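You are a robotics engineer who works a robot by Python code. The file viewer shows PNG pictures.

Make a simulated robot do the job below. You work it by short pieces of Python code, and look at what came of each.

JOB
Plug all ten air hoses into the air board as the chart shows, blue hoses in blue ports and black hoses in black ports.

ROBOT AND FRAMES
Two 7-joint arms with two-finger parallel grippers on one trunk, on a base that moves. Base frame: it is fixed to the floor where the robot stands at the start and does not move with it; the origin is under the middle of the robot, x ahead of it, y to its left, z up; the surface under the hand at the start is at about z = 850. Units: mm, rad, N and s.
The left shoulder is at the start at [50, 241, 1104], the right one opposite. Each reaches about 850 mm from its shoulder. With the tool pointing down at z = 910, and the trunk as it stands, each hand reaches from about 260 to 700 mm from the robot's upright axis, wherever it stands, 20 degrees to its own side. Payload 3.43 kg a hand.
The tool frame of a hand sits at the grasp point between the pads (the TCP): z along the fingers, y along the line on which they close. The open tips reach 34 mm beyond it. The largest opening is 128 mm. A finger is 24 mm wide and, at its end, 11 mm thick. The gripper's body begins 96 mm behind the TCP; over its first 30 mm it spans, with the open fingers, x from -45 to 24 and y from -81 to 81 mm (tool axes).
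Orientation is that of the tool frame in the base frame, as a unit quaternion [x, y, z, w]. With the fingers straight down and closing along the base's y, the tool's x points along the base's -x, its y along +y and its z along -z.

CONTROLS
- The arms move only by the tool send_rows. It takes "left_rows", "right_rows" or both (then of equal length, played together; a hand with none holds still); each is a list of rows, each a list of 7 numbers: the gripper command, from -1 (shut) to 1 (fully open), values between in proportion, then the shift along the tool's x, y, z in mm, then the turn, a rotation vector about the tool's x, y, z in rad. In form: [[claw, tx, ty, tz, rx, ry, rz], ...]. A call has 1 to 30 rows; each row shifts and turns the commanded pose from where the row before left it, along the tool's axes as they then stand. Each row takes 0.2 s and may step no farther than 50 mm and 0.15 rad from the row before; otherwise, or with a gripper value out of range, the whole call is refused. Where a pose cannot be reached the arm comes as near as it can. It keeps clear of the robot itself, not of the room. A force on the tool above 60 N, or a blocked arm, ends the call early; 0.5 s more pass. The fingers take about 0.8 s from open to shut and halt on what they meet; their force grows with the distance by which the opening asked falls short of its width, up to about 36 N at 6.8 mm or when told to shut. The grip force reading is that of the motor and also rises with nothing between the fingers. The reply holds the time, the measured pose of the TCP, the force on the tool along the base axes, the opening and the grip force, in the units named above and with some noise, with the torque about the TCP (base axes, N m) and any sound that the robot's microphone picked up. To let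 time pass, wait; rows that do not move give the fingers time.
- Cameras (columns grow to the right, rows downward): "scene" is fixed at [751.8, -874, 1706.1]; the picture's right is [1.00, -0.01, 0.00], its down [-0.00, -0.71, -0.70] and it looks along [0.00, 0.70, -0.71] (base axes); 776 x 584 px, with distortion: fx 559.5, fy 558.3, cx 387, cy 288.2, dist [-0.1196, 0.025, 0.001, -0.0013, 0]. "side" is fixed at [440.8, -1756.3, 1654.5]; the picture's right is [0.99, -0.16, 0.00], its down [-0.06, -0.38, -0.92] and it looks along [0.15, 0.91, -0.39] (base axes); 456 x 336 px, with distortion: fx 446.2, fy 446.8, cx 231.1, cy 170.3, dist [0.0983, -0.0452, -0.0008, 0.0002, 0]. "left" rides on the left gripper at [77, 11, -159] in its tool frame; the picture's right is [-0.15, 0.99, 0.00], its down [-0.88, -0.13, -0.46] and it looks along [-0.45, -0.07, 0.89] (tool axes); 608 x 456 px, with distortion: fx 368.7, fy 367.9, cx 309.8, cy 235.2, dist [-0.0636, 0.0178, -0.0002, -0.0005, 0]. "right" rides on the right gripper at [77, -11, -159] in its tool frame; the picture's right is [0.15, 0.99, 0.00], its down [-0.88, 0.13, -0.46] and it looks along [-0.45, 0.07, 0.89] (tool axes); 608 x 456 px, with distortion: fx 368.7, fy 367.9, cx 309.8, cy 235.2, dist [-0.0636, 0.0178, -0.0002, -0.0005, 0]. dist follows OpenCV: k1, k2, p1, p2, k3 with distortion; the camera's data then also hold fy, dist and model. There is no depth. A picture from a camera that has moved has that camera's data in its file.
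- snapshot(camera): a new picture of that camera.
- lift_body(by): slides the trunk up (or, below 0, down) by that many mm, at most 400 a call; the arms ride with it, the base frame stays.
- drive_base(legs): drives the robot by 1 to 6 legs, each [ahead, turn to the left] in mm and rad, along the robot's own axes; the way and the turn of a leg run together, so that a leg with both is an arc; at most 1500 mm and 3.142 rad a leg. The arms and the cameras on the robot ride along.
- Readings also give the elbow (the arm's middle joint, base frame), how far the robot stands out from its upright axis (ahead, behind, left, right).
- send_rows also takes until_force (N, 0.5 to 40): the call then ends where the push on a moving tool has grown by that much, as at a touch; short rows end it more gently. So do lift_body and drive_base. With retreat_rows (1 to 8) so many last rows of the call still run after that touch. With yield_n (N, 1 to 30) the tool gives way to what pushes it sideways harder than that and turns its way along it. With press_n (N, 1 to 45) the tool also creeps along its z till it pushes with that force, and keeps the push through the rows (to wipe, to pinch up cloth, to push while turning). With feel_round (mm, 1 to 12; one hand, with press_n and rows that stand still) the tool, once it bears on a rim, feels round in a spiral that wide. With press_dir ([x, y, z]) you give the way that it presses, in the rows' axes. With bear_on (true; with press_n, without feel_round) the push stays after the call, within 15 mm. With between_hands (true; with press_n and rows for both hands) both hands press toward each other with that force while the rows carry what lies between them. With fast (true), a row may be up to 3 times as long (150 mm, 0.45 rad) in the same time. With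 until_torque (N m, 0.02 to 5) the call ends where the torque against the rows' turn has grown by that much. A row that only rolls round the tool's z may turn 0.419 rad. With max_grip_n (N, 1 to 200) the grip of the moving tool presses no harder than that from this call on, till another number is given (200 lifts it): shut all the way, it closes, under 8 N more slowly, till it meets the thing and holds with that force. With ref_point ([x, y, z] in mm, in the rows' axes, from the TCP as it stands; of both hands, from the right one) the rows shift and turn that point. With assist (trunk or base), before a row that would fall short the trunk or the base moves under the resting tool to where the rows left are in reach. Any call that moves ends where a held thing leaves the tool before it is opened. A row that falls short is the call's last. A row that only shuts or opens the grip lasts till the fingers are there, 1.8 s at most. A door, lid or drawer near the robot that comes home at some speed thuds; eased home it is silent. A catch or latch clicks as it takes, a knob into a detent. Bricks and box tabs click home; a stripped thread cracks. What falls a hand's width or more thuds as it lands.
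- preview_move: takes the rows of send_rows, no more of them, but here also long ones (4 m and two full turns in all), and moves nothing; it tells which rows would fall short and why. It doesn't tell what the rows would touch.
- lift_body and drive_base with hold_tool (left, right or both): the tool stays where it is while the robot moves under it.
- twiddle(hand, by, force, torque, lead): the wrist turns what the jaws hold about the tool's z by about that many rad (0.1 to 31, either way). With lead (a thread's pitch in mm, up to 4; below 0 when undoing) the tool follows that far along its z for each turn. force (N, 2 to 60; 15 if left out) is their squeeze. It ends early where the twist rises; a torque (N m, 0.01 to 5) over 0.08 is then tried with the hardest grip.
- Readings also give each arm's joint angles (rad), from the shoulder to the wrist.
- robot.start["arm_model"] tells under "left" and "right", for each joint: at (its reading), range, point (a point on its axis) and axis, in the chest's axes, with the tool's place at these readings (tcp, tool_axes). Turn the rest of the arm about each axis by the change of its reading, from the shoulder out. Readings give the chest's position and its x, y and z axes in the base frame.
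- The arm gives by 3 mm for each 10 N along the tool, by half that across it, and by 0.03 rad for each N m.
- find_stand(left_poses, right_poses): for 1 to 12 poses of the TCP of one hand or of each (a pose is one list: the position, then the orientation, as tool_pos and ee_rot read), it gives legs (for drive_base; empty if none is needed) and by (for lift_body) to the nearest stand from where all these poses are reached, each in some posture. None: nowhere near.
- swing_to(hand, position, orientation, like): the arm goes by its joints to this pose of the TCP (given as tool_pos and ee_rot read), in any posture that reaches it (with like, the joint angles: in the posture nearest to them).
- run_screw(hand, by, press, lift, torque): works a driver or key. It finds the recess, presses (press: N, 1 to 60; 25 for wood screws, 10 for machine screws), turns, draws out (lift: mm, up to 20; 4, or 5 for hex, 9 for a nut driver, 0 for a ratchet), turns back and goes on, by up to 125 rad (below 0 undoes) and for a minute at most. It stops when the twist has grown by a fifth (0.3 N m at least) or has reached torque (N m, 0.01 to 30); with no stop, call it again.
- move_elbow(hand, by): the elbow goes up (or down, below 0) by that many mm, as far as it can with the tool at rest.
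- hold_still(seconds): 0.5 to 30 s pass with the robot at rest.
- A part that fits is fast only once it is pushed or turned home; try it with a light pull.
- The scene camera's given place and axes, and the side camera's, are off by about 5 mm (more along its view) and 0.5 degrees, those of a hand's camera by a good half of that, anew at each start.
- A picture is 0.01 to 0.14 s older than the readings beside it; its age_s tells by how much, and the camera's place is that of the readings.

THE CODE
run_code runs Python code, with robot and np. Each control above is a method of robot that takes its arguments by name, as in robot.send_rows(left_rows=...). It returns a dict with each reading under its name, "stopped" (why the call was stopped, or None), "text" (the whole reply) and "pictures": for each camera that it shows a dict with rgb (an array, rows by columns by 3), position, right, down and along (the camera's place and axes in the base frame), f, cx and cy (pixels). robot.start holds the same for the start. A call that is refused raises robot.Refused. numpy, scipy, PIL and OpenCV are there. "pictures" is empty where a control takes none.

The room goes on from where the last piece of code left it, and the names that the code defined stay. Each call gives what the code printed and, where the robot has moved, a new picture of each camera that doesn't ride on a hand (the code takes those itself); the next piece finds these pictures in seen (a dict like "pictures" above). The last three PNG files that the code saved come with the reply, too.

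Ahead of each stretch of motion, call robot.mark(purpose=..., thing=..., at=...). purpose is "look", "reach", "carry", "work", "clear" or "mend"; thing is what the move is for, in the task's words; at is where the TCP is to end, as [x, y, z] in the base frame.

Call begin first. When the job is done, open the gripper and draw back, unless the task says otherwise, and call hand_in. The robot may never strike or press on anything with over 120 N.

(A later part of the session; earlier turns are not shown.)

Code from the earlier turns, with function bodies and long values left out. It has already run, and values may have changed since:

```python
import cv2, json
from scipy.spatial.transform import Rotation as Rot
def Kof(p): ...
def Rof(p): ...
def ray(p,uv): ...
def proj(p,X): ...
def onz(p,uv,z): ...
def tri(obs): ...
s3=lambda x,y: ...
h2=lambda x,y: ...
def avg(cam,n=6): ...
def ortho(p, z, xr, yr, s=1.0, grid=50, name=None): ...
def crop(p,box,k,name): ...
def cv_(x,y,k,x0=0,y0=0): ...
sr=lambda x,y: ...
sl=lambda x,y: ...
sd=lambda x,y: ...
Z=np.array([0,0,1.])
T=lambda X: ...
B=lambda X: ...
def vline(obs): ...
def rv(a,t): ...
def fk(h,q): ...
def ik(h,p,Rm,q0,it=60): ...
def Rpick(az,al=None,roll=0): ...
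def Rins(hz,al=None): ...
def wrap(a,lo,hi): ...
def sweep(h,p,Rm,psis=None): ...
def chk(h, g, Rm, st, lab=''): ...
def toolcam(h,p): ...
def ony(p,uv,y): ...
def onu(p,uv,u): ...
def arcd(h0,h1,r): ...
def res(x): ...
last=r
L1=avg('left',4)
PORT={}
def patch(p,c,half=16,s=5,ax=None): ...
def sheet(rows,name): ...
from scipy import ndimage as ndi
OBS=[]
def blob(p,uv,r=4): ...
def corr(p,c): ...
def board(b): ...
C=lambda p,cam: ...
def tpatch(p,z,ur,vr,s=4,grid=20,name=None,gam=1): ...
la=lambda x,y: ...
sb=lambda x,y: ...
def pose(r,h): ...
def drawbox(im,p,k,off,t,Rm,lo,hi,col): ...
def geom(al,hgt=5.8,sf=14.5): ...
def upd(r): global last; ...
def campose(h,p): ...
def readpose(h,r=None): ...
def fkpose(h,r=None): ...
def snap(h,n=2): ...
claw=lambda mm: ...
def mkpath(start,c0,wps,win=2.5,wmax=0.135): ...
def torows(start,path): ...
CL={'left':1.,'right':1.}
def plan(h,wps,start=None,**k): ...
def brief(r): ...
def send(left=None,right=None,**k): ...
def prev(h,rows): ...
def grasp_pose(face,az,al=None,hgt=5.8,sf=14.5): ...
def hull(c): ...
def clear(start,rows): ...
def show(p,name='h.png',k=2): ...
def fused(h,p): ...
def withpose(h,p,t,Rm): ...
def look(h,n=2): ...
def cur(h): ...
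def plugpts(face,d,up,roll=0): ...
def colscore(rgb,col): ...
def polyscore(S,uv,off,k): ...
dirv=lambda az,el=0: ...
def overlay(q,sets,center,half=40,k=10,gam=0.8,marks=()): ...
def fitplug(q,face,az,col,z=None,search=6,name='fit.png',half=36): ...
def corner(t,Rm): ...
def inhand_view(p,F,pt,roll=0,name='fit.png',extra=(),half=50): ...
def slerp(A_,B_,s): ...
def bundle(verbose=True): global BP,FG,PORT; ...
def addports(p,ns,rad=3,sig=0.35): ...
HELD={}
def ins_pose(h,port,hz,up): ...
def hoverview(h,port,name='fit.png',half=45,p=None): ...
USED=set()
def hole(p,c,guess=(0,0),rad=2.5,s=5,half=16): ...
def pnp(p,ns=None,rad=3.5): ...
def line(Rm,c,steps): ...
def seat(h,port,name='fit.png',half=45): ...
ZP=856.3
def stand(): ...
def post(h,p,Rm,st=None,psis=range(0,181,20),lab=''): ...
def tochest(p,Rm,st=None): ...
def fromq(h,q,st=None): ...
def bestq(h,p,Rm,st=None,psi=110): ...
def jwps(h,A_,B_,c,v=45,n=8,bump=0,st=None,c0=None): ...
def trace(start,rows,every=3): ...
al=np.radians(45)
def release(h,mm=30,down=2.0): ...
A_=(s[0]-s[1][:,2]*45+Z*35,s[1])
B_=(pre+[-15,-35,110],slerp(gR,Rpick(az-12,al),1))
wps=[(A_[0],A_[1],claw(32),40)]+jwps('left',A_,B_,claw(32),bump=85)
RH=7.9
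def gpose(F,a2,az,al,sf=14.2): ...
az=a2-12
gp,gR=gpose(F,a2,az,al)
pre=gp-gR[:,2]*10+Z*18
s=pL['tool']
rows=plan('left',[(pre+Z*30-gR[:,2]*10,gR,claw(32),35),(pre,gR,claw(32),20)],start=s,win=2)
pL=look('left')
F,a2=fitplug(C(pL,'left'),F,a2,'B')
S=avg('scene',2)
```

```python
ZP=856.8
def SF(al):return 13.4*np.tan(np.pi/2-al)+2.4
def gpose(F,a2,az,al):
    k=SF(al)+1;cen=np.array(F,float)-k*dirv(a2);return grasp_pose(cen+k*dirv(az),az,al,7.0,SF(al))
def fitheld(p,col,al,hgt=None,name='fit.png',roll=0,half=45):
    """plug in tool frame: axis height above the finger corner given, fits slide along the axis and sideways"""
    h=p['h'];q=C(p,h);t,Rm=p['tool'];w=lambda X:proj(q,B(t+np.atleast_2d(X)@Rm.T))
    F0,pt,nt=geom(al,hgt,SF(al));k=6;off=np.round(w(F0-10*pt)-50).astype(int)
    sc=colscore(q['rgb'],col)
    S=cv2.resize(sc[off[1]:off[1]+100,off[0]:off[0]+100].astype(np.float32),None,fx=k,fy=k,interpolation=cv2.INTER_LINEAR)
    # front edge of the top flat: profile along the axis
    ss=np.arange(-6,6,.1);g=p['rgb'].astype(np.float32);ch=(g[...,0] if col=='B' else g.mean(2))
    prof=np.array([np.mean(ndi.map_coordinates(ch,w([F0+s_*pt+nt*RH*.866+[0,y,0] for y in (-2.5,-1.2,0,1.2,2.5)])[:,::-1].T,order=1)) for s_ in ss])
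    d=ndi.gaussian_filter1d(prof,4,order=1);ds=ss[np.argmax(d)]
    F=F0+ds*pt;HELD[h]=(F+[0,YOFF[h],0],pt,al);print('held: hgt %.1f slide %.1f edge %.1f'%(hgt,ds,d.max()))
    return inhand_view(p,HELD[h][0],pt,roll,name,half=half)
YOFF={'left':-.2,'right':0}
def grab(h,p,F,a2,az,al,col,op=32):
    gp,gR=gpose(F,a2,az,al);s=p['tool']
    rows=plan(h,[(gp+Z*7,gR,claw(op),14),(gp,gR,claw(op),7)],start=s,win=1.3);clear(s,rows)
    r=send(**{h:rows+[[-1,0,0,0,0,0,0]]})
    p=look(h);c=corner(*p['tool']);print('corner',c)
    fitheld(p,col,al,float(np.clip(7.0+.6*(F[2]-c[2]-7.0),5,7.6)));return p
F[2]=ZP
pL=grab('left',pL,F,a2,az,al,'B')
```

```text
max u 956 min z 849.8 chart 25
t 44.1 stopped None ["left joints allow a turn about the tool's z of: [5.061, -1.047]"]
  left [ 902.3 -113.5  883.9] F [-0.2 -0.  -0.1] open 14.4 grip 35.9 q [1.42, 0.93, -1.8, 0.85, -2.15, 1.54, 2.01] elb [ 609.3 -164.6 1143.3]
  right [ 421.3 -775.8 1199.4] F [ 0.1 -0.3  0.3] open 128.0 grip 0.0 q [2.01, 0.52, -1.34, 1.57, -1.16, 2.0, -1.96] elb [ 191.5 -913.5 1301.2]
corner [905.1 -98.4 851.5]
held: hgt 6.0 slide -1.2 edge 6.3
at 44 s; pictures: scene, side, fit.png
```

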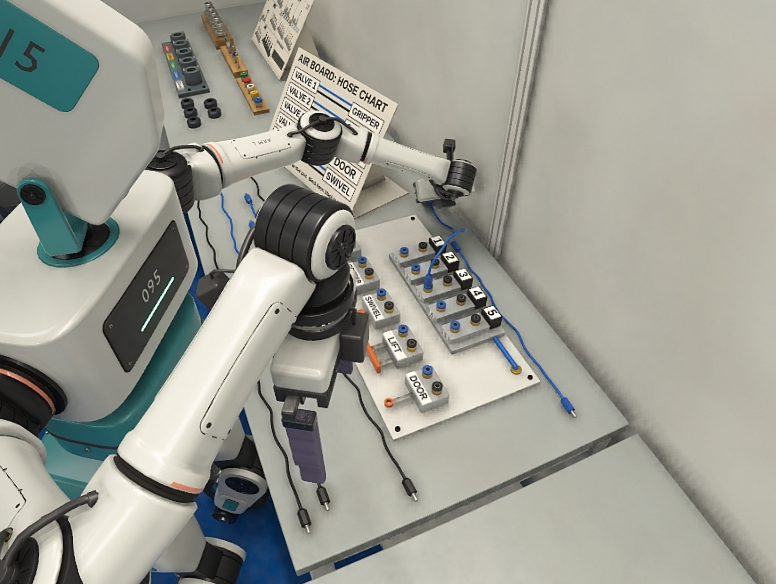

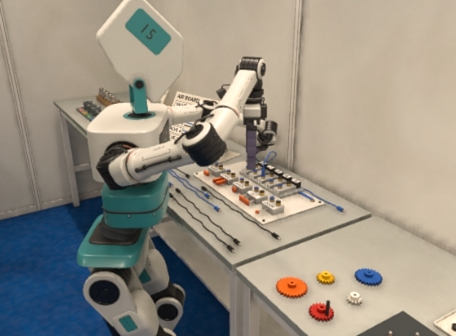

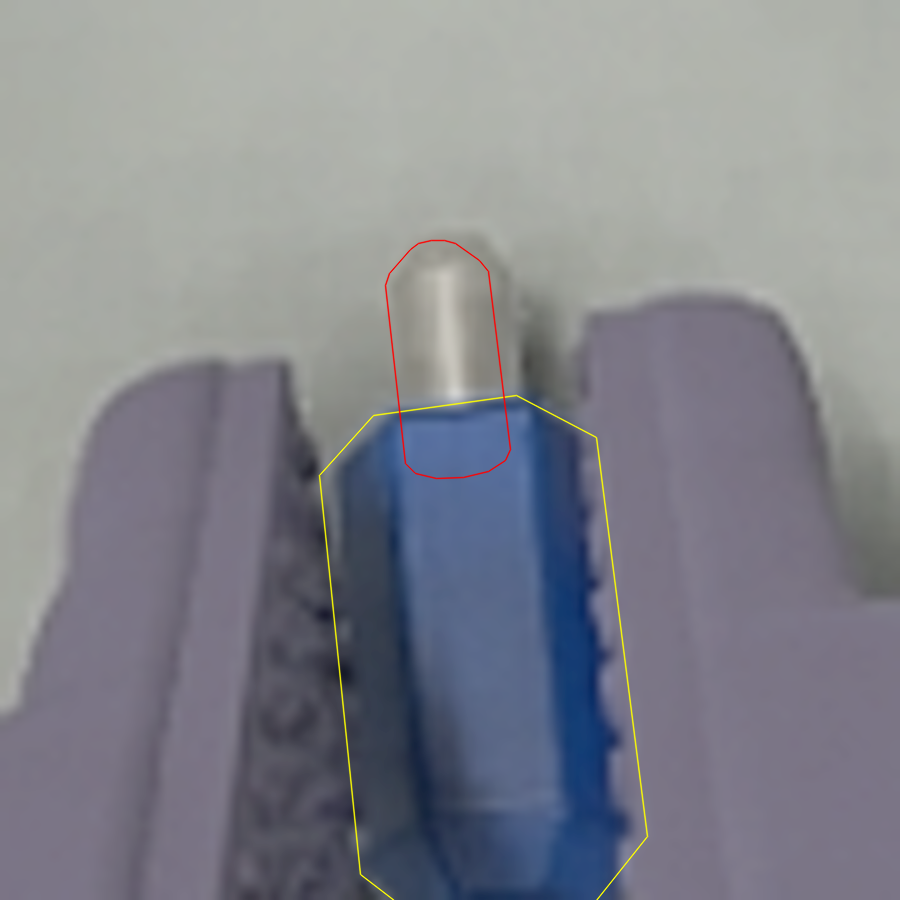

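```python
Fh,pt,_=HELD['left'];HELD['left']=(Fh+[0,.6,0],pt,al)
s=pL['tool'];hp,hR=ins_pose('left','liftB',200,9)
A_=(s[0]+[-8,-15,55],s[1]);B_=(hp+Z*45,hR)
wps=[(A_[0],A_[1],-1,28)]+jwps('left',A_,B_,-1,bump=75)+[(hp,hR,-1,22)]
rows=plan('left',wps,start=s,win=1.6,wmax=.148);print(len(rows));clear(s,rows);trace(s,rows);prev('left',rows);
```

```text
q [1.71, 0.94, -2.13, 0.99, -1.97, 1.59, 2.07] -> [2.1, 0.35, -2.15, 2.12, -1.75, 1.67, -0.57]
33
max u 953 min z 860.0 chart 33
   3 tip [ 899.  -110.9  914. ] wrist [ 864.1 -298.6 1104.8]
   6 tip [ 898.  -185.4  946.5] wrist [ 839.7 -360.  1144. ]
   9 tip [ 886.6 -257.1  976. ] wrist [ 806.2 -416.7 1178.4]
   12 tip [ 865.5 -320.2 1000.5] wrist [ 765.7 -464.5 1205.7]
   15 tip [ 836.8 -374.3 1017.7] wrist [ 719.8 -503.4 1224. ]
   18 tip [ 803.1 -417.7 1025.8] wrist [ 671.1 -532.3 1231.7]
   21 tip [ 765.3 -451.4 1024.7] wrist [ 620.  -552.1 1228.8]
   24 tip [ 726.4 -474.3 1014.9] wrist [ 569.2 -562.3 1216. ]
   27 tip [ 688.1 -486.7  997.9] wrist [ 519.7 -563.2 1194.7]
   30 tip [ 653.6 -489.3  974.8] wrist [ 475.1 -555.8 1166.1]
   33 tip [ 650.  -489.5  930.3] wrist [ 470.6 -554.8 1121.3]
30 rows: every row is in reach
at 44 s; pictures: scene, side
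```

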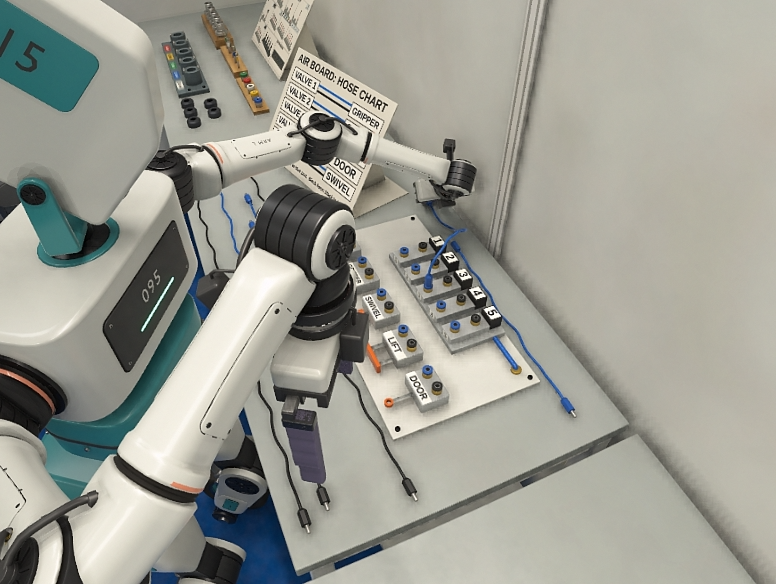

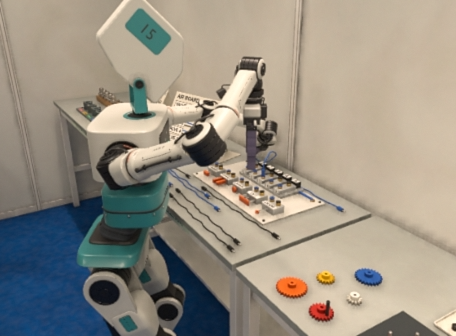

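```python
def bez(P,s):
    P=[np.array(p,float) for p in P]
    while len(P)>1:P=[a*(1-s)+b*s for a,b in zip(P[:-1],P[1:])]
    return P[0]
def curve(h,A_,B_,ctrl,c,v=45,n=12,mode='joint',st=None,c0=None):
    """fingertip point follows a Bezier; orientation by joint-space or slerp interpolation"""
    tipof=lambda P:P[0]+34*P[1][:,2];out=[]
    if mode=='joint':
        qa=bestq(h,*A_,st);qb=bestq(h,*B_,st);print('q',np.round(qa,2).tolist(),'->',np.round(qb,2).tolist())
    for i in range(1,n):
        s=i/n;Rm=fromq(h,qa+(qb-qa)*s,st)[1] if mode=='joint' else slerp(A_[1],B_[1],s)
        out.append((bez([tipof(A_)]+list(ctrl)+[tipof(B_)],s)-34*Rm[:,2],Rm,c if c0 is None else c0+(c-c0)*s,v))
    return out+[(B_[0],B_[1],c,v)]
A_=(s[0]+[-4,-8,30],s[1]);B_=(hp+Z*14,hR)
wps=[(A_[0],A_[1],-1,28)]+curve('left',A_,B_,[(865,-170,1130),(655,-400,1170)],-1)+[(hp,hR,-1,22)]
rows=plan('left',wps,start=s,win=1.6,wmax=.148);print(len(rows));clear(s,rows);trace(s,rows);r=prev('left',rows)
if 'every row is in reach' in r['text']:
    robot.mark(purpose='carry',thing='blue air hose to Lift',at=B(hp).tolist())
    r=send(left=rows)
    pL=pnp(look('left'));hoverview('left','liftB',p=pL);show(pL);S=avg('scene',2);crop(S,(300,130,570,430),4,'s.png')
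```

```text
q [1.56, 0.95, -1.95, 0.93, -2.07, 1.58, 2.04] -> [2.03, 0.33, -2.19, 2.11, -1.82, 1.64, -0.52]
31
max u 953 min z 860.0 chart 33
   3 tip [ 896.4 -108.   916.7] wrist [ 853.8 -292.  1109.6]
   6 tip [ 875.  -140.2  982.9] wrist [ 807.5 -308.7 1182.8]
   9 tip [ 844.6 -181.3 1034.7] wrist [ 754.7 -333.  1239.2]
   12 tip [ 809.5 -227.3 1069.5] wrist [ 700.7 -362.5 1276.4]
   15 tip [ 772.  -276.7 1088.9] wrist [ 647.1 -395.7 1296.5]
   18 tip [ 735.6 -326.4 1091.9] wrist [ 597.1 -430.8 1298.8]
   21 tip [ 702.1 -375.7 1077.9] wrist [ 551.5 -467.1 1282.5]
   24 tip [ 675.3 -420.8 1047.2] wrist [ 514.  -501.4 1248.2]
   27 tip [ 656.9 -461.2  998.7] wrist [ 485.6 -532.7 1194.8]
   30 tip [ 650.1 -489.   937.4] wrist [ 470.8 -554.5 1128.4]
30 rows: every row is in reach
t 51.4 stopped None ["left joints allow a turn about the tool's z of: [2.443, -3.665]"]
  left [ 628.7 -497.6  952.6] F [-0.1 -0.1 -0.3] open 14.4 grip 35.9 q [1.96, 0.34, -2.19, 2.09, -1.88, 1.66, -0.5] elb [ 598.2 -338.4 1284.4]
  right [ 421.5 -776.  1199.3] F [ 0.4 -0.1  0.5] open 128.0 grip 0.2 q [2.01, 0.52, -1.34, 1.57, -1.16, 2.0, -1.96] elb [ 189.9 -917.9 1300.5]
pnp [-0.7  0.  -0.5 -0.6 -0.1 -0.6] [('gripB', 0.2), ('swivelB', 0.0), ('swivelK', 0.0), ('liftB', 0.1), ('liftK', 0.2), ('doorB', 0.1), ('doorK', 0.1), ('v1B', 0.2), ('v2B', 0.1), ('v5B', 0.3)]
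port seen-model [-0.1 -0.   0. ] score 34 tip-port(model) [0.8 0.6 7.1] axis [   0.3   -0.2 -100. ]
at 52 s; pictures: scene, side, fit.png, h.png, s.png
```

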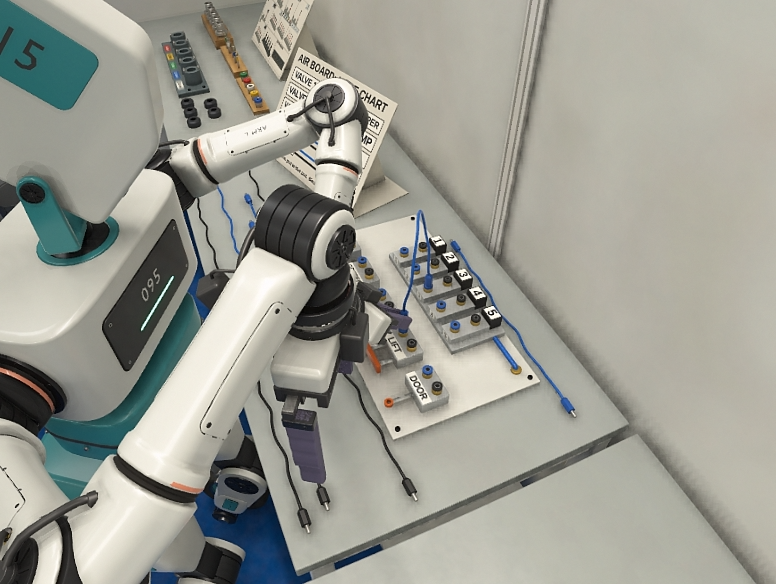

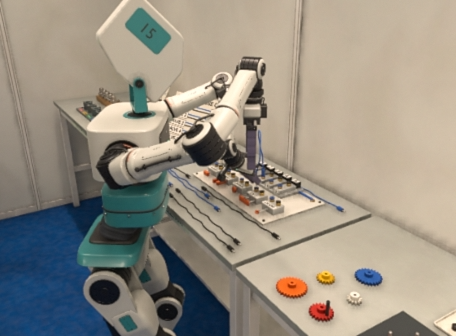

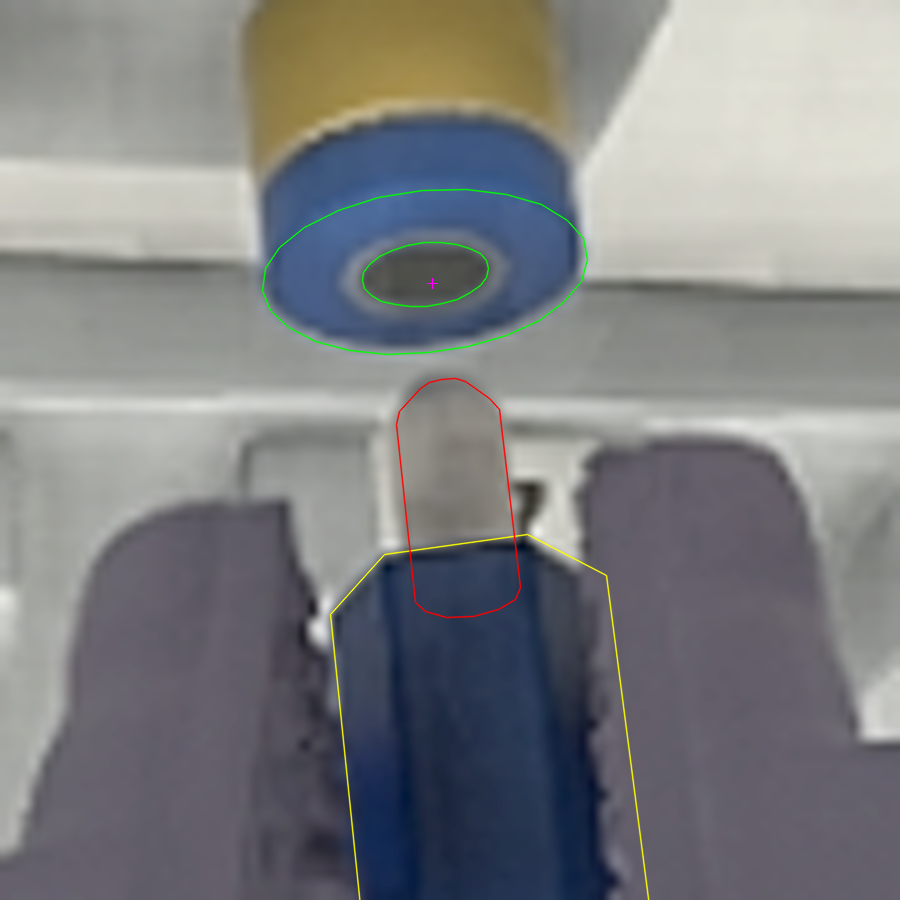

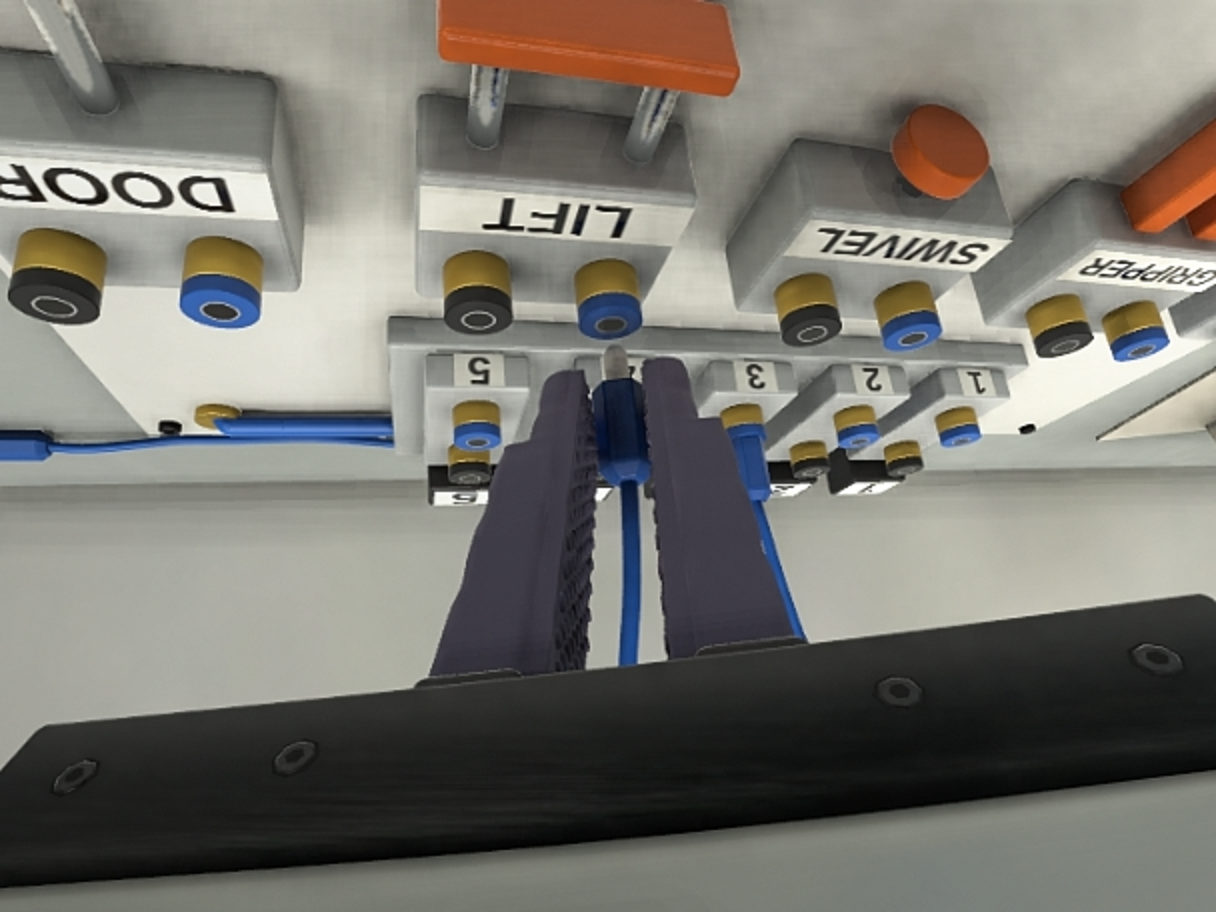

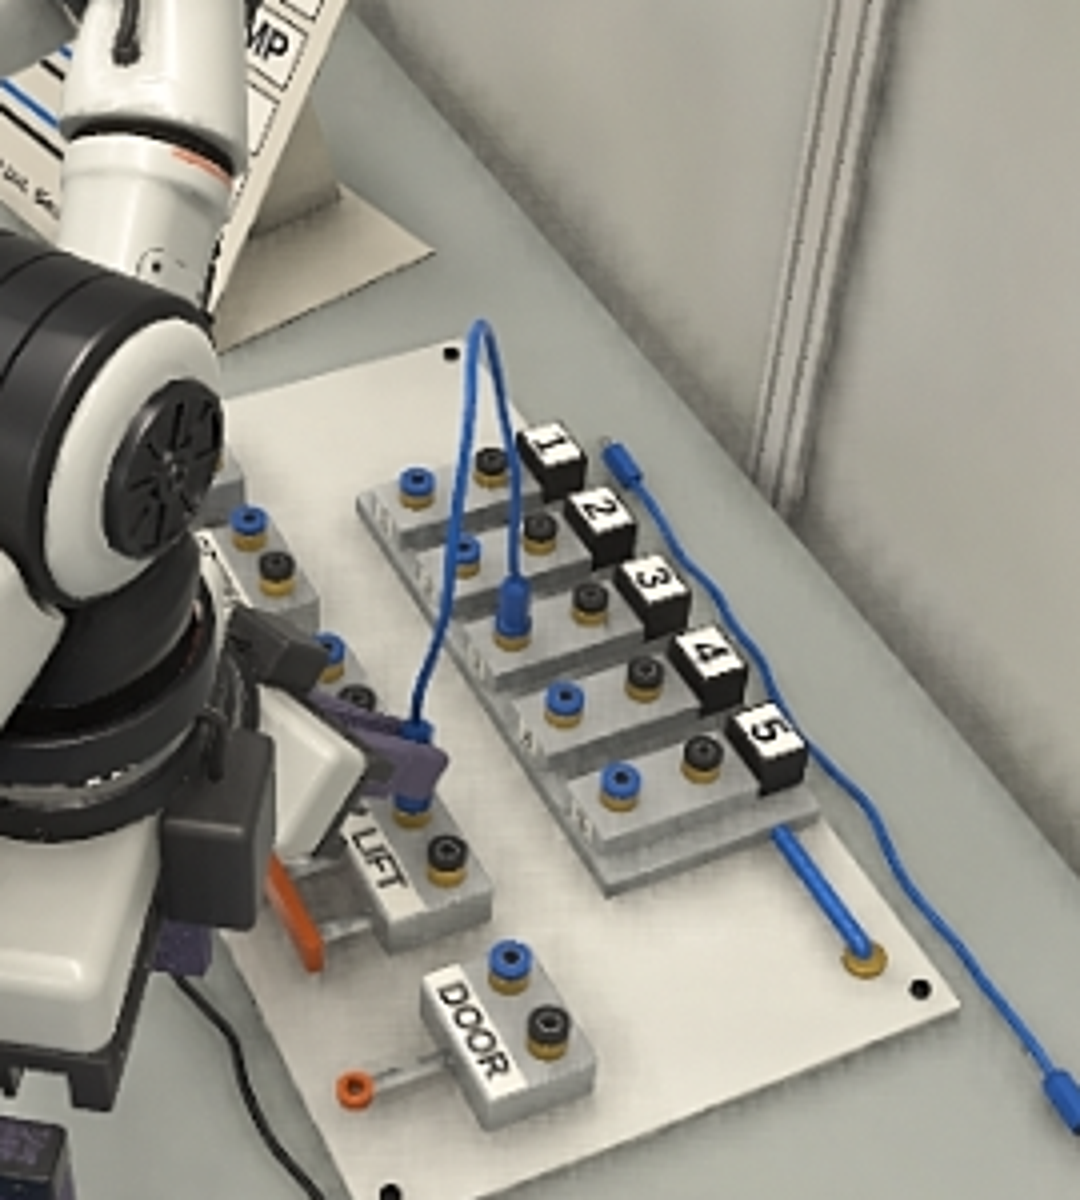

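```python
def depth(h,port):
    F,pt,al=HELD[h];a=readpose(h);b=fkpose(h);t=(a[0]+b[0])/2;return t+a[1]@(F+13*pt)-PORT[port]
def enter(h,port,p,adj=(0,0)):
    t,Rm=p['tool'];F,pt,al=HELD[h];e=PORT[port]-(t+Rm@(F+13*pt))+[adj[0],adj[1],0]
    robot.mark(purpose='work',thing='air hose into port '+port,at=B(t+e-13*Z).tolist())
    dz=min(0,e[2]+2.0);n=5
    r=send(**{h:line(Rm,-1,[[e[0]*.7,e[1]*.7,dz*.5],[e[0]*.3,e[1]*.3,dz*.5]]+[[0,0,-(e[2]*-1+dz+9)/n]]*n)},until_force=7)
    d=depth(h,port);print('tip-port',d);return r,d
def pushhome(h,port,d,over=10):
    Rm=readpose(h)[1];L_=13+d[2]+over;n=int(np.ceil(L_/2.5))
    r=send(**{h:line(Rm,-1,[[0,0,-L_/n]]*n)},until_force=27)
    d=depth(h,port);print('tip-port',d,'heard',r.get('heard'));return r,d
def plugin(h,port,p,adj=(0,0)):
    r,d=enter(h,port,p,adj)
    if d[2]<-4.5:r,d=pushhome(h,port,d)
    return r,d
r,d=plugin('left','liftB',pL);p2,_=seat('left','liftB')
```

```text
t 53.4 stopped None ["left joints allow a turn about the tool's z of: [2.618, -3.665]"]
  left [ 627.2 -498.3  939.1] F [1.4 0.5 3. ] open 14.4 grip 35.6 q [1.93, 0.32, -2.21, 2.08, -1.9, 1.65, -0.48] elb [ 598.8 -341.6 1277.9]
  right [ 421.5 -775.6 1199.4] F [-0.6 -0.8 -0.1] open 128.0 grip 0.2 q [2.0, 0.52, -1.34, 1.57, -1.16, 2.0, -1.96] elb [ 189.9 -917.9 1300.5]
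tip-port [ 0.3 -0.1 -6. ]
t 55.1 stopped None ["left joints allow a turn about the tool's z of: [2.618, -3.665]", 'heard: snap']
  left [ 626.7 -496.7  930.5] F [-2.6  3.4 27.2] open 14.4 grip 36.0 q [1.9, 0.3, -2.22, 2.07, -1.93, 1.66, -0.45] elb [ 603.3 -349.9 1267.1]
  right [ 419.8 -775.6 1199.1] F [-0.2 -0.4 -0.3] open 128.0 grip 0.0 q [2.0, 0.52, -1.34, 1.57, -1.16, 2.0, -1.96] elb [ 189.9 -917.9 1300.5]
tip-port [  0.6   1.8 -14.2] heard snap
pnp [-0.6 -0.9  0.9 -0.1 -0.2 -0.5] [('gripB', 0.3), ('swivelB', 0.2), ('swivelK', 0.1), ('liftK', 0.1), ('doorB', 0.2), ('doorK', 0.0), ('v1B', 0.2), ('v2B', 0.2), ('v5B', 0.4)]
face-port [-0.4  0.1 -0.2]
at 55 s; pictures: scene, side, fit.png
```

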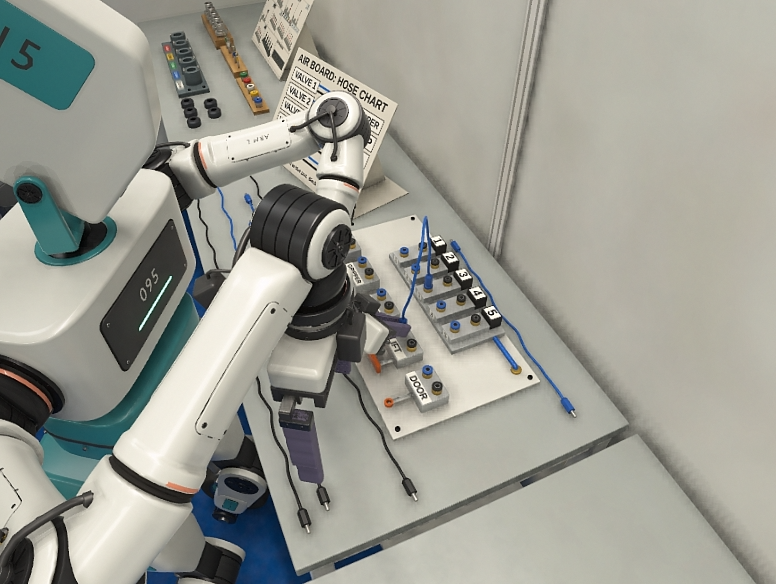

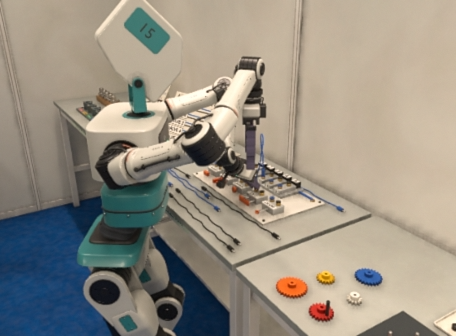

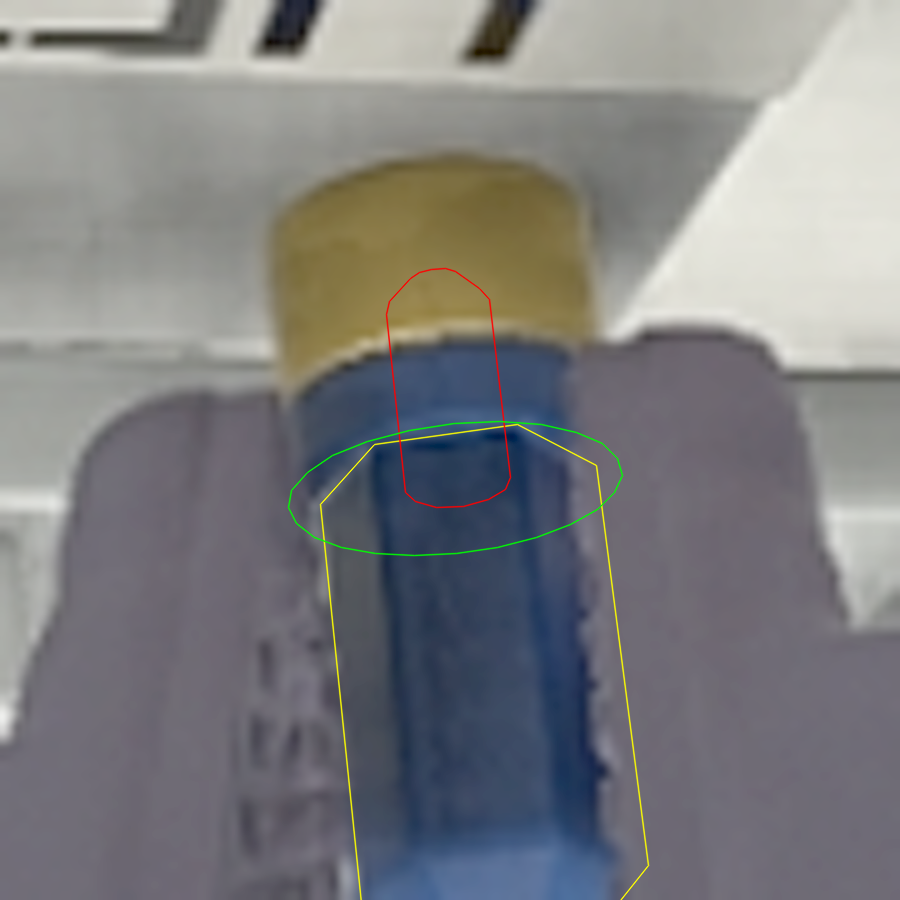

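```python
def finish(h,port,mm=28,back=None):
    """ease off into a light pull, then open"""
    t,Rm=readpose(h);f=last[h+'_force'][2];up=(max(f,0)+5)/2.1 if back is None else back
    robot.mark(purpose='work',thing='light pull on the hose in '+port,at=B(t).tolist())
    r=send(**{h:line(Rm,-1,[[0,0,up*.5],[0,0,up*.5]])});d=depth(h,port);print('pull',r[h+'_force'][2],'tip-port',d)
    USED.add(port);release(h,mm);return d
finish('left','liftB')
def rframe(p,Rm,st=None):
    st=st or stand();Rb=rv(Z,st[2]);return Rb@np.array(p,float)+[st[0],st[1],0],Rb@Rm
s=cur('left');pk=rframe([335,215,1075],Rins(215,np.radians(62)));print(pk[0])
rows=plan('left',[(s[0]-s[1][:,2]*40+Z*8,s[1],claw(28),30),(pk[0],pk[1],claw(28),40)],start=s,win=2);clear(s,rows);prev('left',rows)
r=send(left=rows)
st=stand();stB=(st[0],st[1],np.radians(31),st[3]);al=np.radians(47)
post('right',*grasp_pose([884,-265,ZP],83,al),stB,lab='B4l',psis=range(60,161,20))
post('right',*grasp_pose([863,-753,ZP],278,al),stB,lab='B4r',psis=range(60,161,20))
HELD['right']=(*geom(al)[:2],al)
for pn,hz in (('v4B',262),('doorB',260),('v1K',283),('v5K',270)):post('right',*ins_pose('right',pn,hz,0),stB,lab=pn,psis=range(60,161,20))
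```

```text
t 56.0 stopped None ["left joints allow a turn about the tool's z of: [2.618, -3.665]"]
  left [ 628.9 -496.7  933.3] F [ 1.4  1.4 -4.9] open 14.4 grip 35.9 q [1.92, 0.33, -2.21, 2.08, -1.91, 1.64, -0.48] elb [ 603.2 -343.7 1271.5]
  right [ 422.  -777.5 1199.1] F [-1.   0.7  0.1] open 128.0 grip 0.2 q [2.01, 0.52, -1.34, 1.57, -1.16, 2.0, -1.96] elb [ 189.9 -917.9 1300.5]
pull -4.9 tip-port [  0.8   0.5 -12.9]
t 57.0 stopped None ["left joints allow a turn about the tool's z of: [2.618, -3.665]"]
  left [ 629.3 -497.   933.8] F [-0.4 -0.8 -0.3] open 28.4 grip 0.2 q [1.92, 0.33, -2.21, 2.08, -1.91, 1.64, -0.48] elb [ 602.3 -342.5 1269.8]
  right [ 421.6 -777.6 1198.8] F [ 0.  -0.8  0.2] open 128.0 grip 0.1 q [2.01, 0.52, -1.34, 1.57, -1.16, 2.0, -1.96] elb [ 189.9 -917.9 1300.5]
[ 541.1 -435.8 1075. ]
max u 664 min z 905.6 chart 252
8 rows: every row is in reach
t 59.1 stopped None ["left joints allow a turn about the tool's z of: [2.094, -4.014]"]
  left [ 539.9 -435.8 1076.8] F [-0.3 -0.2  0. ] open 28.4 grip 0.2 q [2.31, 0.78, -1.78, 2.47, -1.4, 1.68, -0.94] elb [ 574.7 -184.2 1327. ]
  right [ 421.6 -777.6 1198.8] F [ 0.  -0.2  0. ] open 128.0 grip 0.1 q [2.02, 0.52, -1.33, 1.55, -1.15, 2.01, -1.96] elb [ 191.4 -915.6 1298.9]
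B4l right d 584
   psi 60 m 0.69 [1.11, 0.56, -0.89, 0.73, -1.44, 1.05, -1.07] elb [ 600.  -618.4 1063.7]
   psi 80 m 0.69 [1.24, 0.62, -1.29, 0.73, -1.09, 0.93, -1.11] elb [ 609.1 -627.  1092.3]
   psi 100 m 0.69 [1.39, 0.63, -1.7, 0.73, -0.7, 0.83, -1.21] elb [ 615.8 -625.2 1122.8]
   psi 120 m 0.45 [1.53, 0.58, -2.11, 0.73, -0.27, 0.78, -1.37] elb [ 619.3 -613.2 1151.5]
   psi 140 m 0.07 [1.63, 0.5, -2.49, 0.73, 0.19, 0.77, -1.55] elb [ 619.2 -592.4 1174.9]
B4r right d 545
   psi 80 m 0.15 [1.08, 0.9, -1.15, 1.07, -2.57, 1.86, 2.03] elb [ 588.6 -719.3 1084.1]
   psi 100 m 0.27 [1.37, 0.93, -1.68, 1.07, -2.23, 1.74, 2.17] elb [ 599.9 -717.8 1130.8]
   psi 120 m 0.38 [1.63, 0.87, -2.19, 1.07, -1.93, 1.58, 2.25] elb [ 608.6 -700.2 1174.7]
v4B right d 416
   psi 60 m 0.56 [0.21, 1.08, 0.01, 1.77, -1.54, 1.3, 2.45] elb [ 493.7 -824.3 1034.5]
   psi 80 m 0.60 [0.34, 1.34, -0.33, 1.77, -1.3, 1.03, 2.4] elb [ 501.2 -851.5 1106.9]
   psi 100 m 0.36 [2.0, 1.46, -2.21, 1.77, -1.0, 0.78, 2.26] elb [ 511.4 -852.3 1183.9]
   psi 100 m 0.01 [-1.15, 1.68, 0.94, 1.77, -1.0, 0.78, 2.26] elb [ 511.4 -852.3 1183.9]
   psi 120 m 0.60 [-0.56, 1.92, 0.13, 1.77, -0.54, 0.59, 1.95] elb [ 522.9 -826.5 1256.3]
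   psi 140 m 0.38 [-0.55, 2.19, -0.1, 1.77, 0.12, 0.53, 1.44] elb [ 534.3 -777.2 1315.3]
   psi 160 m 0.11 [-0.62, 2.45, -0.28, 1.77, 0.72, 0.64, 0.98] elb [ 544.4 -710.5 1353.8]
doorB right d 353
   psi 60 m 0.47 [-0.64, 0.9, 0.92, 2.04, -1.4, 1.45, 2.27] elb [ 355.8 -883.4 1021.8]
   psi 60 m 0.32 [2.5, 2.24, -2.22, 2.04, -1.4, 1.45, 2.27] elb [ 355.8 -883.4 1021.8]
   psi 80 m 0.07 [-1.09, 1.06, 1.1, 2.04, -1.2, 1.16, 2.19] elb [ 353.4 -915.5 1102.2]
   psi 80 m 0.47 [2.05, 2.08, -2.04, 2.04, -1.2, 1.16, 2.19] elb [ 353.4 -915.5 1102.2]
   psi 100 m 0.47 [1.43, 2.0, -1.66, 2.04, -0.94, 0.9, 2.02] elb [ 365.3 -921.7 1187.8]
   psi 120 m 0.47 [0.74, 2.04, -1.23, 2.04, -0.54, 0.69, 1.7] elb [ 390.  -901.1 1268.2]
   psi 140 m 0.39 [0.22, 2.17, -0.97, 2.04, 0.02, 0.61, 1.22] elb [ 424.7 -856.4 1333.7]
   psi 160 m 0.22 [-0.15, 2.35, -0.88, 2.04, 0.58, 0.71, 0.75] elb [ 465.1 -792.8 1376.5]
v1K right d 548
   psi 60 m 0.64 [1.13, 0.69, -0.86, 1.05, -1.42, 1.36, 2.07] elb [ 602.4 -656.6 1078.4]
   psi 80 m 0.81 [1.33, 0.77, -1.3, 1.05, -1.11, 1.2, 2.01] elb [ 611.  -670.9 1122.4]
   psi 100 m 0.80 [1.57, 0.78, -1.77, 1.05, -0.75, 1.05, 1.89] elb [ 615.5 -669.7 1169.2]
   psi 120 m 0.35 [1.78, 0.71, -2.22, 1.05, -0.36, 0.96, 1.72] elb [ 615.4 -653.  1213.2]
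v5K right d 494
   psi 60 m 0.54 [0.44, 1.11, -0.13, 1.39, -1.38, 1.47, 2.05] elb [ 518.3 -814.2 1056.2]
   psi 80 m 0.75 [0.67, 1.32, -0.62, 1.39, -1.1, 1.25, 1.98] elb [ 520.7 -836.4 1114.6]
   psi 100 m 0.66 [1.7, 1.4, -1.91, 1.39, -0.77, 1.07, 1.83] elb [ 527.5 -837.7 1176.7]
   psi 120 m 0.34 [-0.81, 1.91, 0.35, 1.39, -0.39, 0.95, 1.61] elb [ 537.8 -817.8 1235.1]
   psi 140 m 0.43 [-0.72, 2.12, 0.0, 1.39, 0.05, 0.91, 1.33] elb [ 550.4 -779.3 1282.8]
   psi 160 m 0.22 [-0.76, 2.34, -0.24, 1.39, 0.48, 0.97, 1.06] elb [ 563.8 -726.7 1313.8]
at 59 s; pictures: scene, side
```

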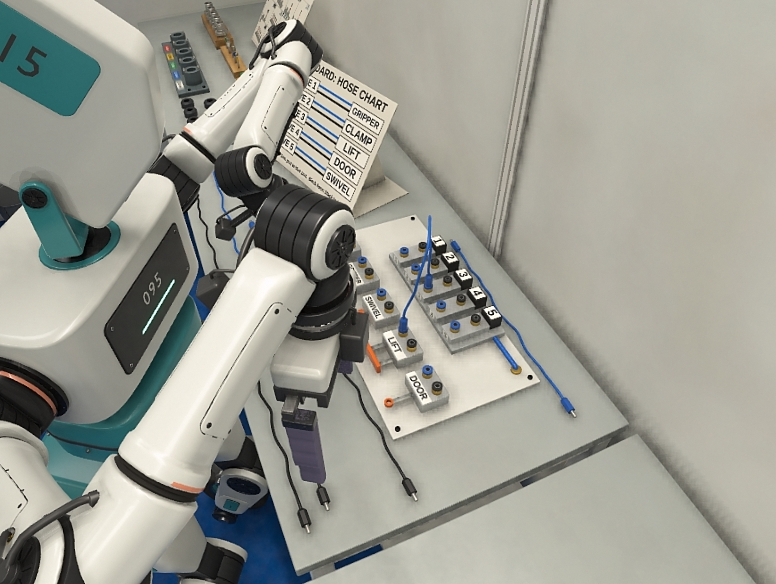

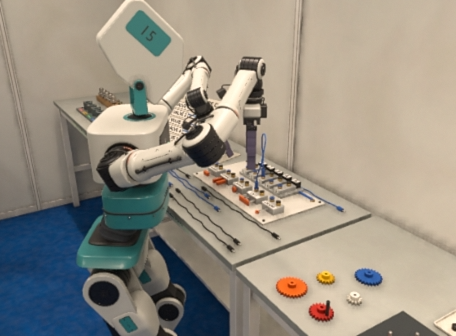

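```python
robot.mark(purpose='reach',thing='second blue air hose behind the air board',at=B([880,-300,885]).tolist())
r=upd(robot.drive_base(legs=[[0,float(np.radians(31)-stand()[2])]]));brief(r);st=stand();print(st,np.degrees(st[2]))
pR=look('right');pL=look('left');show(pR,'r.png');show(pL,'l.png')
```

```text
t 62.2 stopped None []
  left [ 331.6  -87.4 1076.4] F [ 0.3 -1.  -0.4] open 28.4 grip 0.0 q [2.31, 0.78, -1.78, 2.46, -1.4, 1.68, -0.94] elb [ 125.3   61.4 1324.5]
  right [ 576.2 -352.1 1197.1] F [ 0.3 -0.9  0.2] open 128.0 grip 0.1 q [2.02, 0.52, -1.33, 1.55, -1.15, 2.01, -1.96] elb [ 590.2 -618.5 1296.2]
(np.float64(142.56159911891066), np.float64(-435.4952128975232), np.float64(0.5071687627388151), np.float64(1173.6)) 29.05862960580591
at 62 s; pictures: scene, side, r.png, l.png
```

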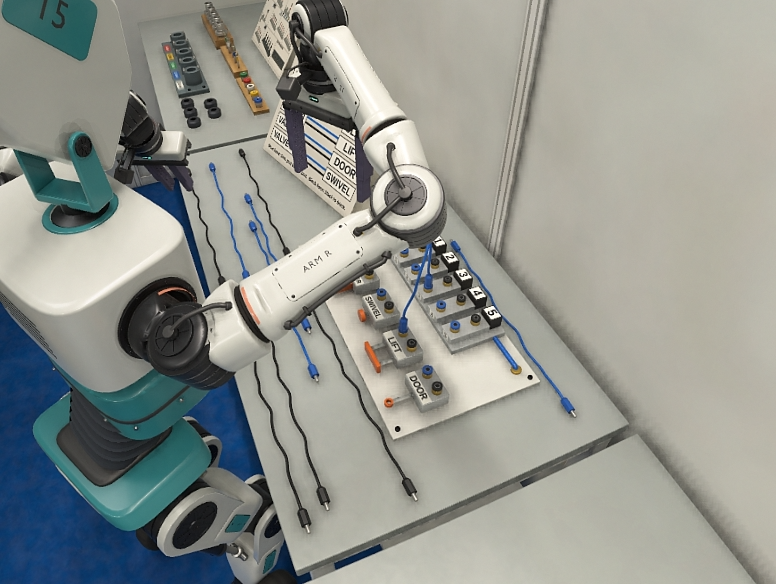

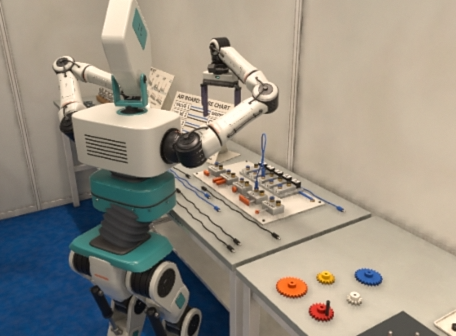

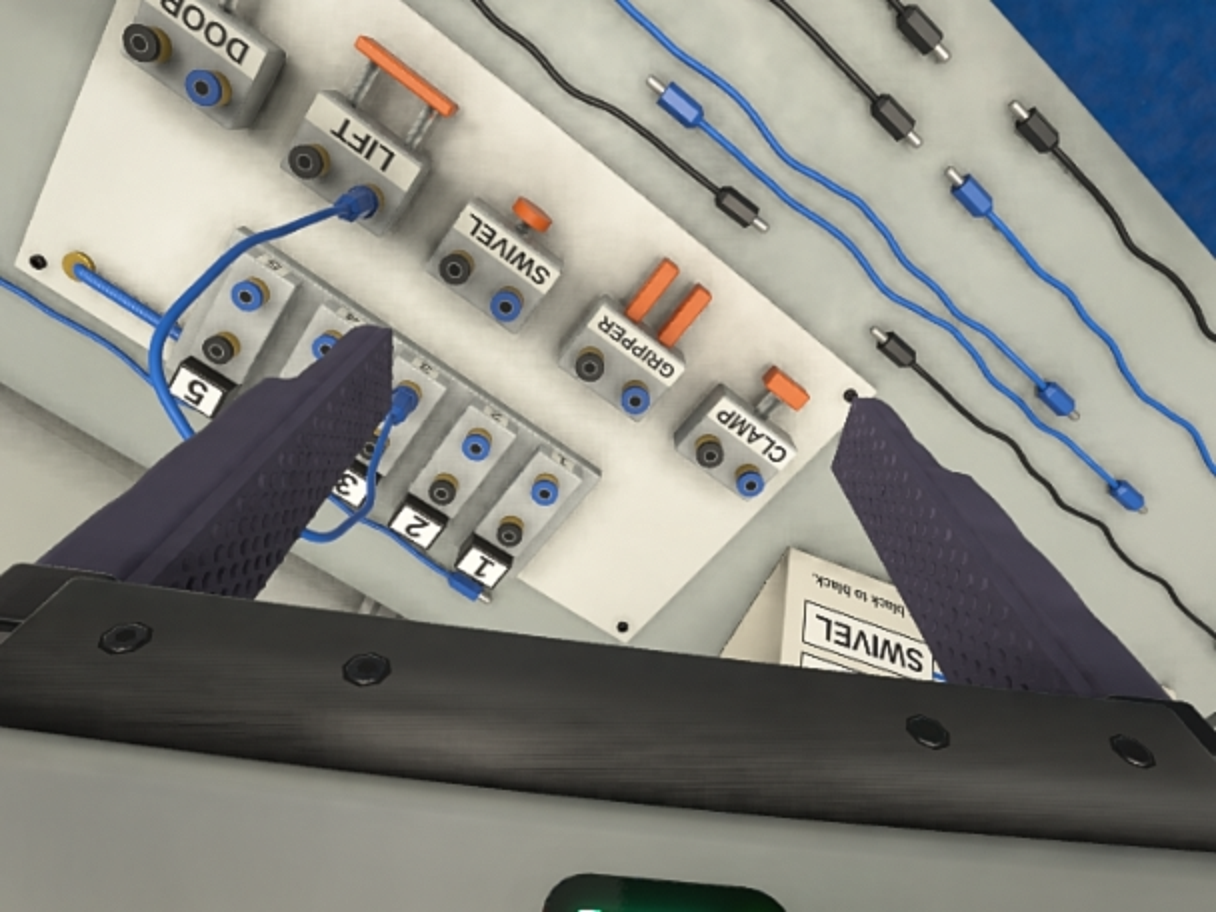

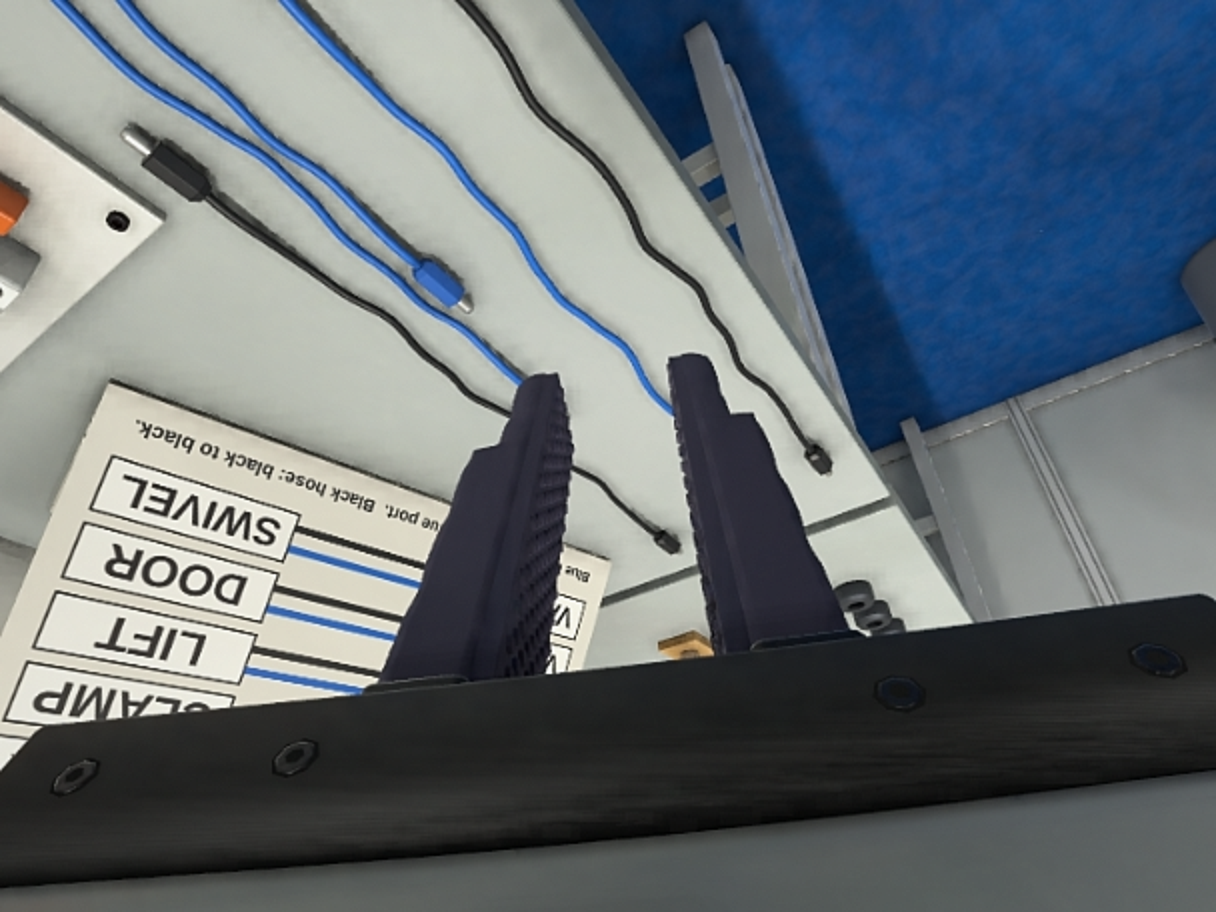

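```python
tl=addports(pR,['doorK','doorB','liftK','swivelK','swivelB','gripK','gripB','clampK','clampB','v1B','v1K','v2B','v2K','v5B','v5K'],3,0.25)
OBS.append(('right',pR,'s4',blob(pR,h2(38,262),6),0.6));OBS.append(('right',pR,'s2',blob(pR,h2(623,627),5),0.6));bundle()
F,a2=fitplug(C(L1,'left'),(884,-265),88,'B',name=None)
az=a2-6;gp,gR=gpose(F,a2,az,al);pre=gp-gR[:,2]*10+Z*25
s=cur('right');B_=(pre+[-5,-15,90],gR)
wps=curve('right',s,B_,[(720,-330,1230),(870,-300,1200)],claw(27),c0=1.)+[(pre,gR,claw(27),30)]
rows=plan('right',wps,start=s,win=1.8,wmax=.145);print(len(rows));clear(s,rows);trace(s,rows);r=prev('right',rows);post('right',gp,gR,psis=[100,120])
```

```text
doorK [0.7 1.1 0. ] 41
doorB [0.7 1.1 0. ] 60
liftK [0.9 0.8 0. ] 35
swivelK [0.9 0.7 0. ] 43
swivelB [1.  0.8 0. ] 68
gripK [1.  0.6 0. ] 39
gripB [1.2 0.6 0. ] 69
clampK [1.  0.7 0. ] 43
clampB [1.3 0.8 0. ] 75
v1B [1.  0.5 0. ] 76
v1K [1.1 0.3 0. ] 34
v2B [0.9 0.5 0. ] 73
v2K [1.1 0.3 0. ] 45
v5B [0.6 0.7 0. ] 80
v5K [0.8 0.5 0. ] 44
('scene', 34, 0.2, 0)
('left', 23, 0.09, [0.6, -0.4, -0.0, 0.1, 0.2, 0.0])
('right', 12, 0.14, [0.2, 0.8, 0.2, -0.3, -0.0, 0.4])
('left', 15, 0.22, [0.8, -0.1, 0.3, 0.2, 0.6, -0.1])
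('right', 8, 0.33, [0.5, 1.3, -0.1, -0.7, 0.2, -0.1])
('left', 5, 0.11, [-0.0, -0.2, 0.4, 0.1, -0.2, -0.2])
('left', 9, 0.06, [-0.1, -0.1, -0.5, -0.0, -0.2, -0.1])
('right', 17, 0.07, [0.1, -0.2, -0.3, 0.6, 0.1, -0.3])
{'scene': array([-1.7,  0.3, -0.4, -0.9,  7.8, -2.4]), 'left': array([-0.2, -0.1,  3.1,  1.5,  4.3,  0.8]), 'right': array([-0.6,  0.5, -2.1, -3.4,  0.1, -2.3]), 'side': array([0., 0., 0., 0., 0., 0.])}
board [653.38, -176.5, 902.13, -3.54, 103.88, 37.95, 94.83, -110.98, 57.92, 44.94, 0.15] sd [0.7 0.6 1.  1.2] finger [-0.4  1.  -0.3]
plug face [ 884.3 -266.9  856.8] az 88.9 score 123
q [2.53, 0.46, -2.07, 1.55, -0.75, 1.63, -2.24] -> [1.74, 0.69, -2.0, 0.9, -0.54, 0.89, -1.09]
22
max u 938 min z 881.6 chart 163
   3 tip [ 631.8 -342.9 1183.6] wrist [ 656.7 -379.5 1450. ]
   6 tip [ 708.2 -329.9 1193.9] wrist [ 755.6 -417.2 1445. ]
   9 tip [ 773.9 -317.9 1179.9] wrist [ 825.7 -448.8 1410.4]
   12 tip [ 827.4 -307.5 1139.7] wrist [ 866.3 -473.3 1349.2]
   15 tip [ 863. -300. 1073.] wrist [ 874.7 -488.  1266.4]
   18 tip [ 879.  -294.8  979.5] wrist [ 857.  -490.6 1164.1]
   21 tip [ 883.8 -282.2  898.2] wrist [ 859.2 -478.1 1082.3]
22 rows: every row is in reach
 right d 592
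   psi 100 m 0.60 [1.38, 0.54, -1.71, 0.63, -0.67, 0.87, -1.25] elb [ 609.3 -615.6 1119.8]
   psi 120 m 0.47 [1.5, 0.51, -2.1, 0.63, -0.25, 0.82, -1.38] elb [ 612.2 -605.5 1143.9]
at 62 s; pictures: scene, side
```

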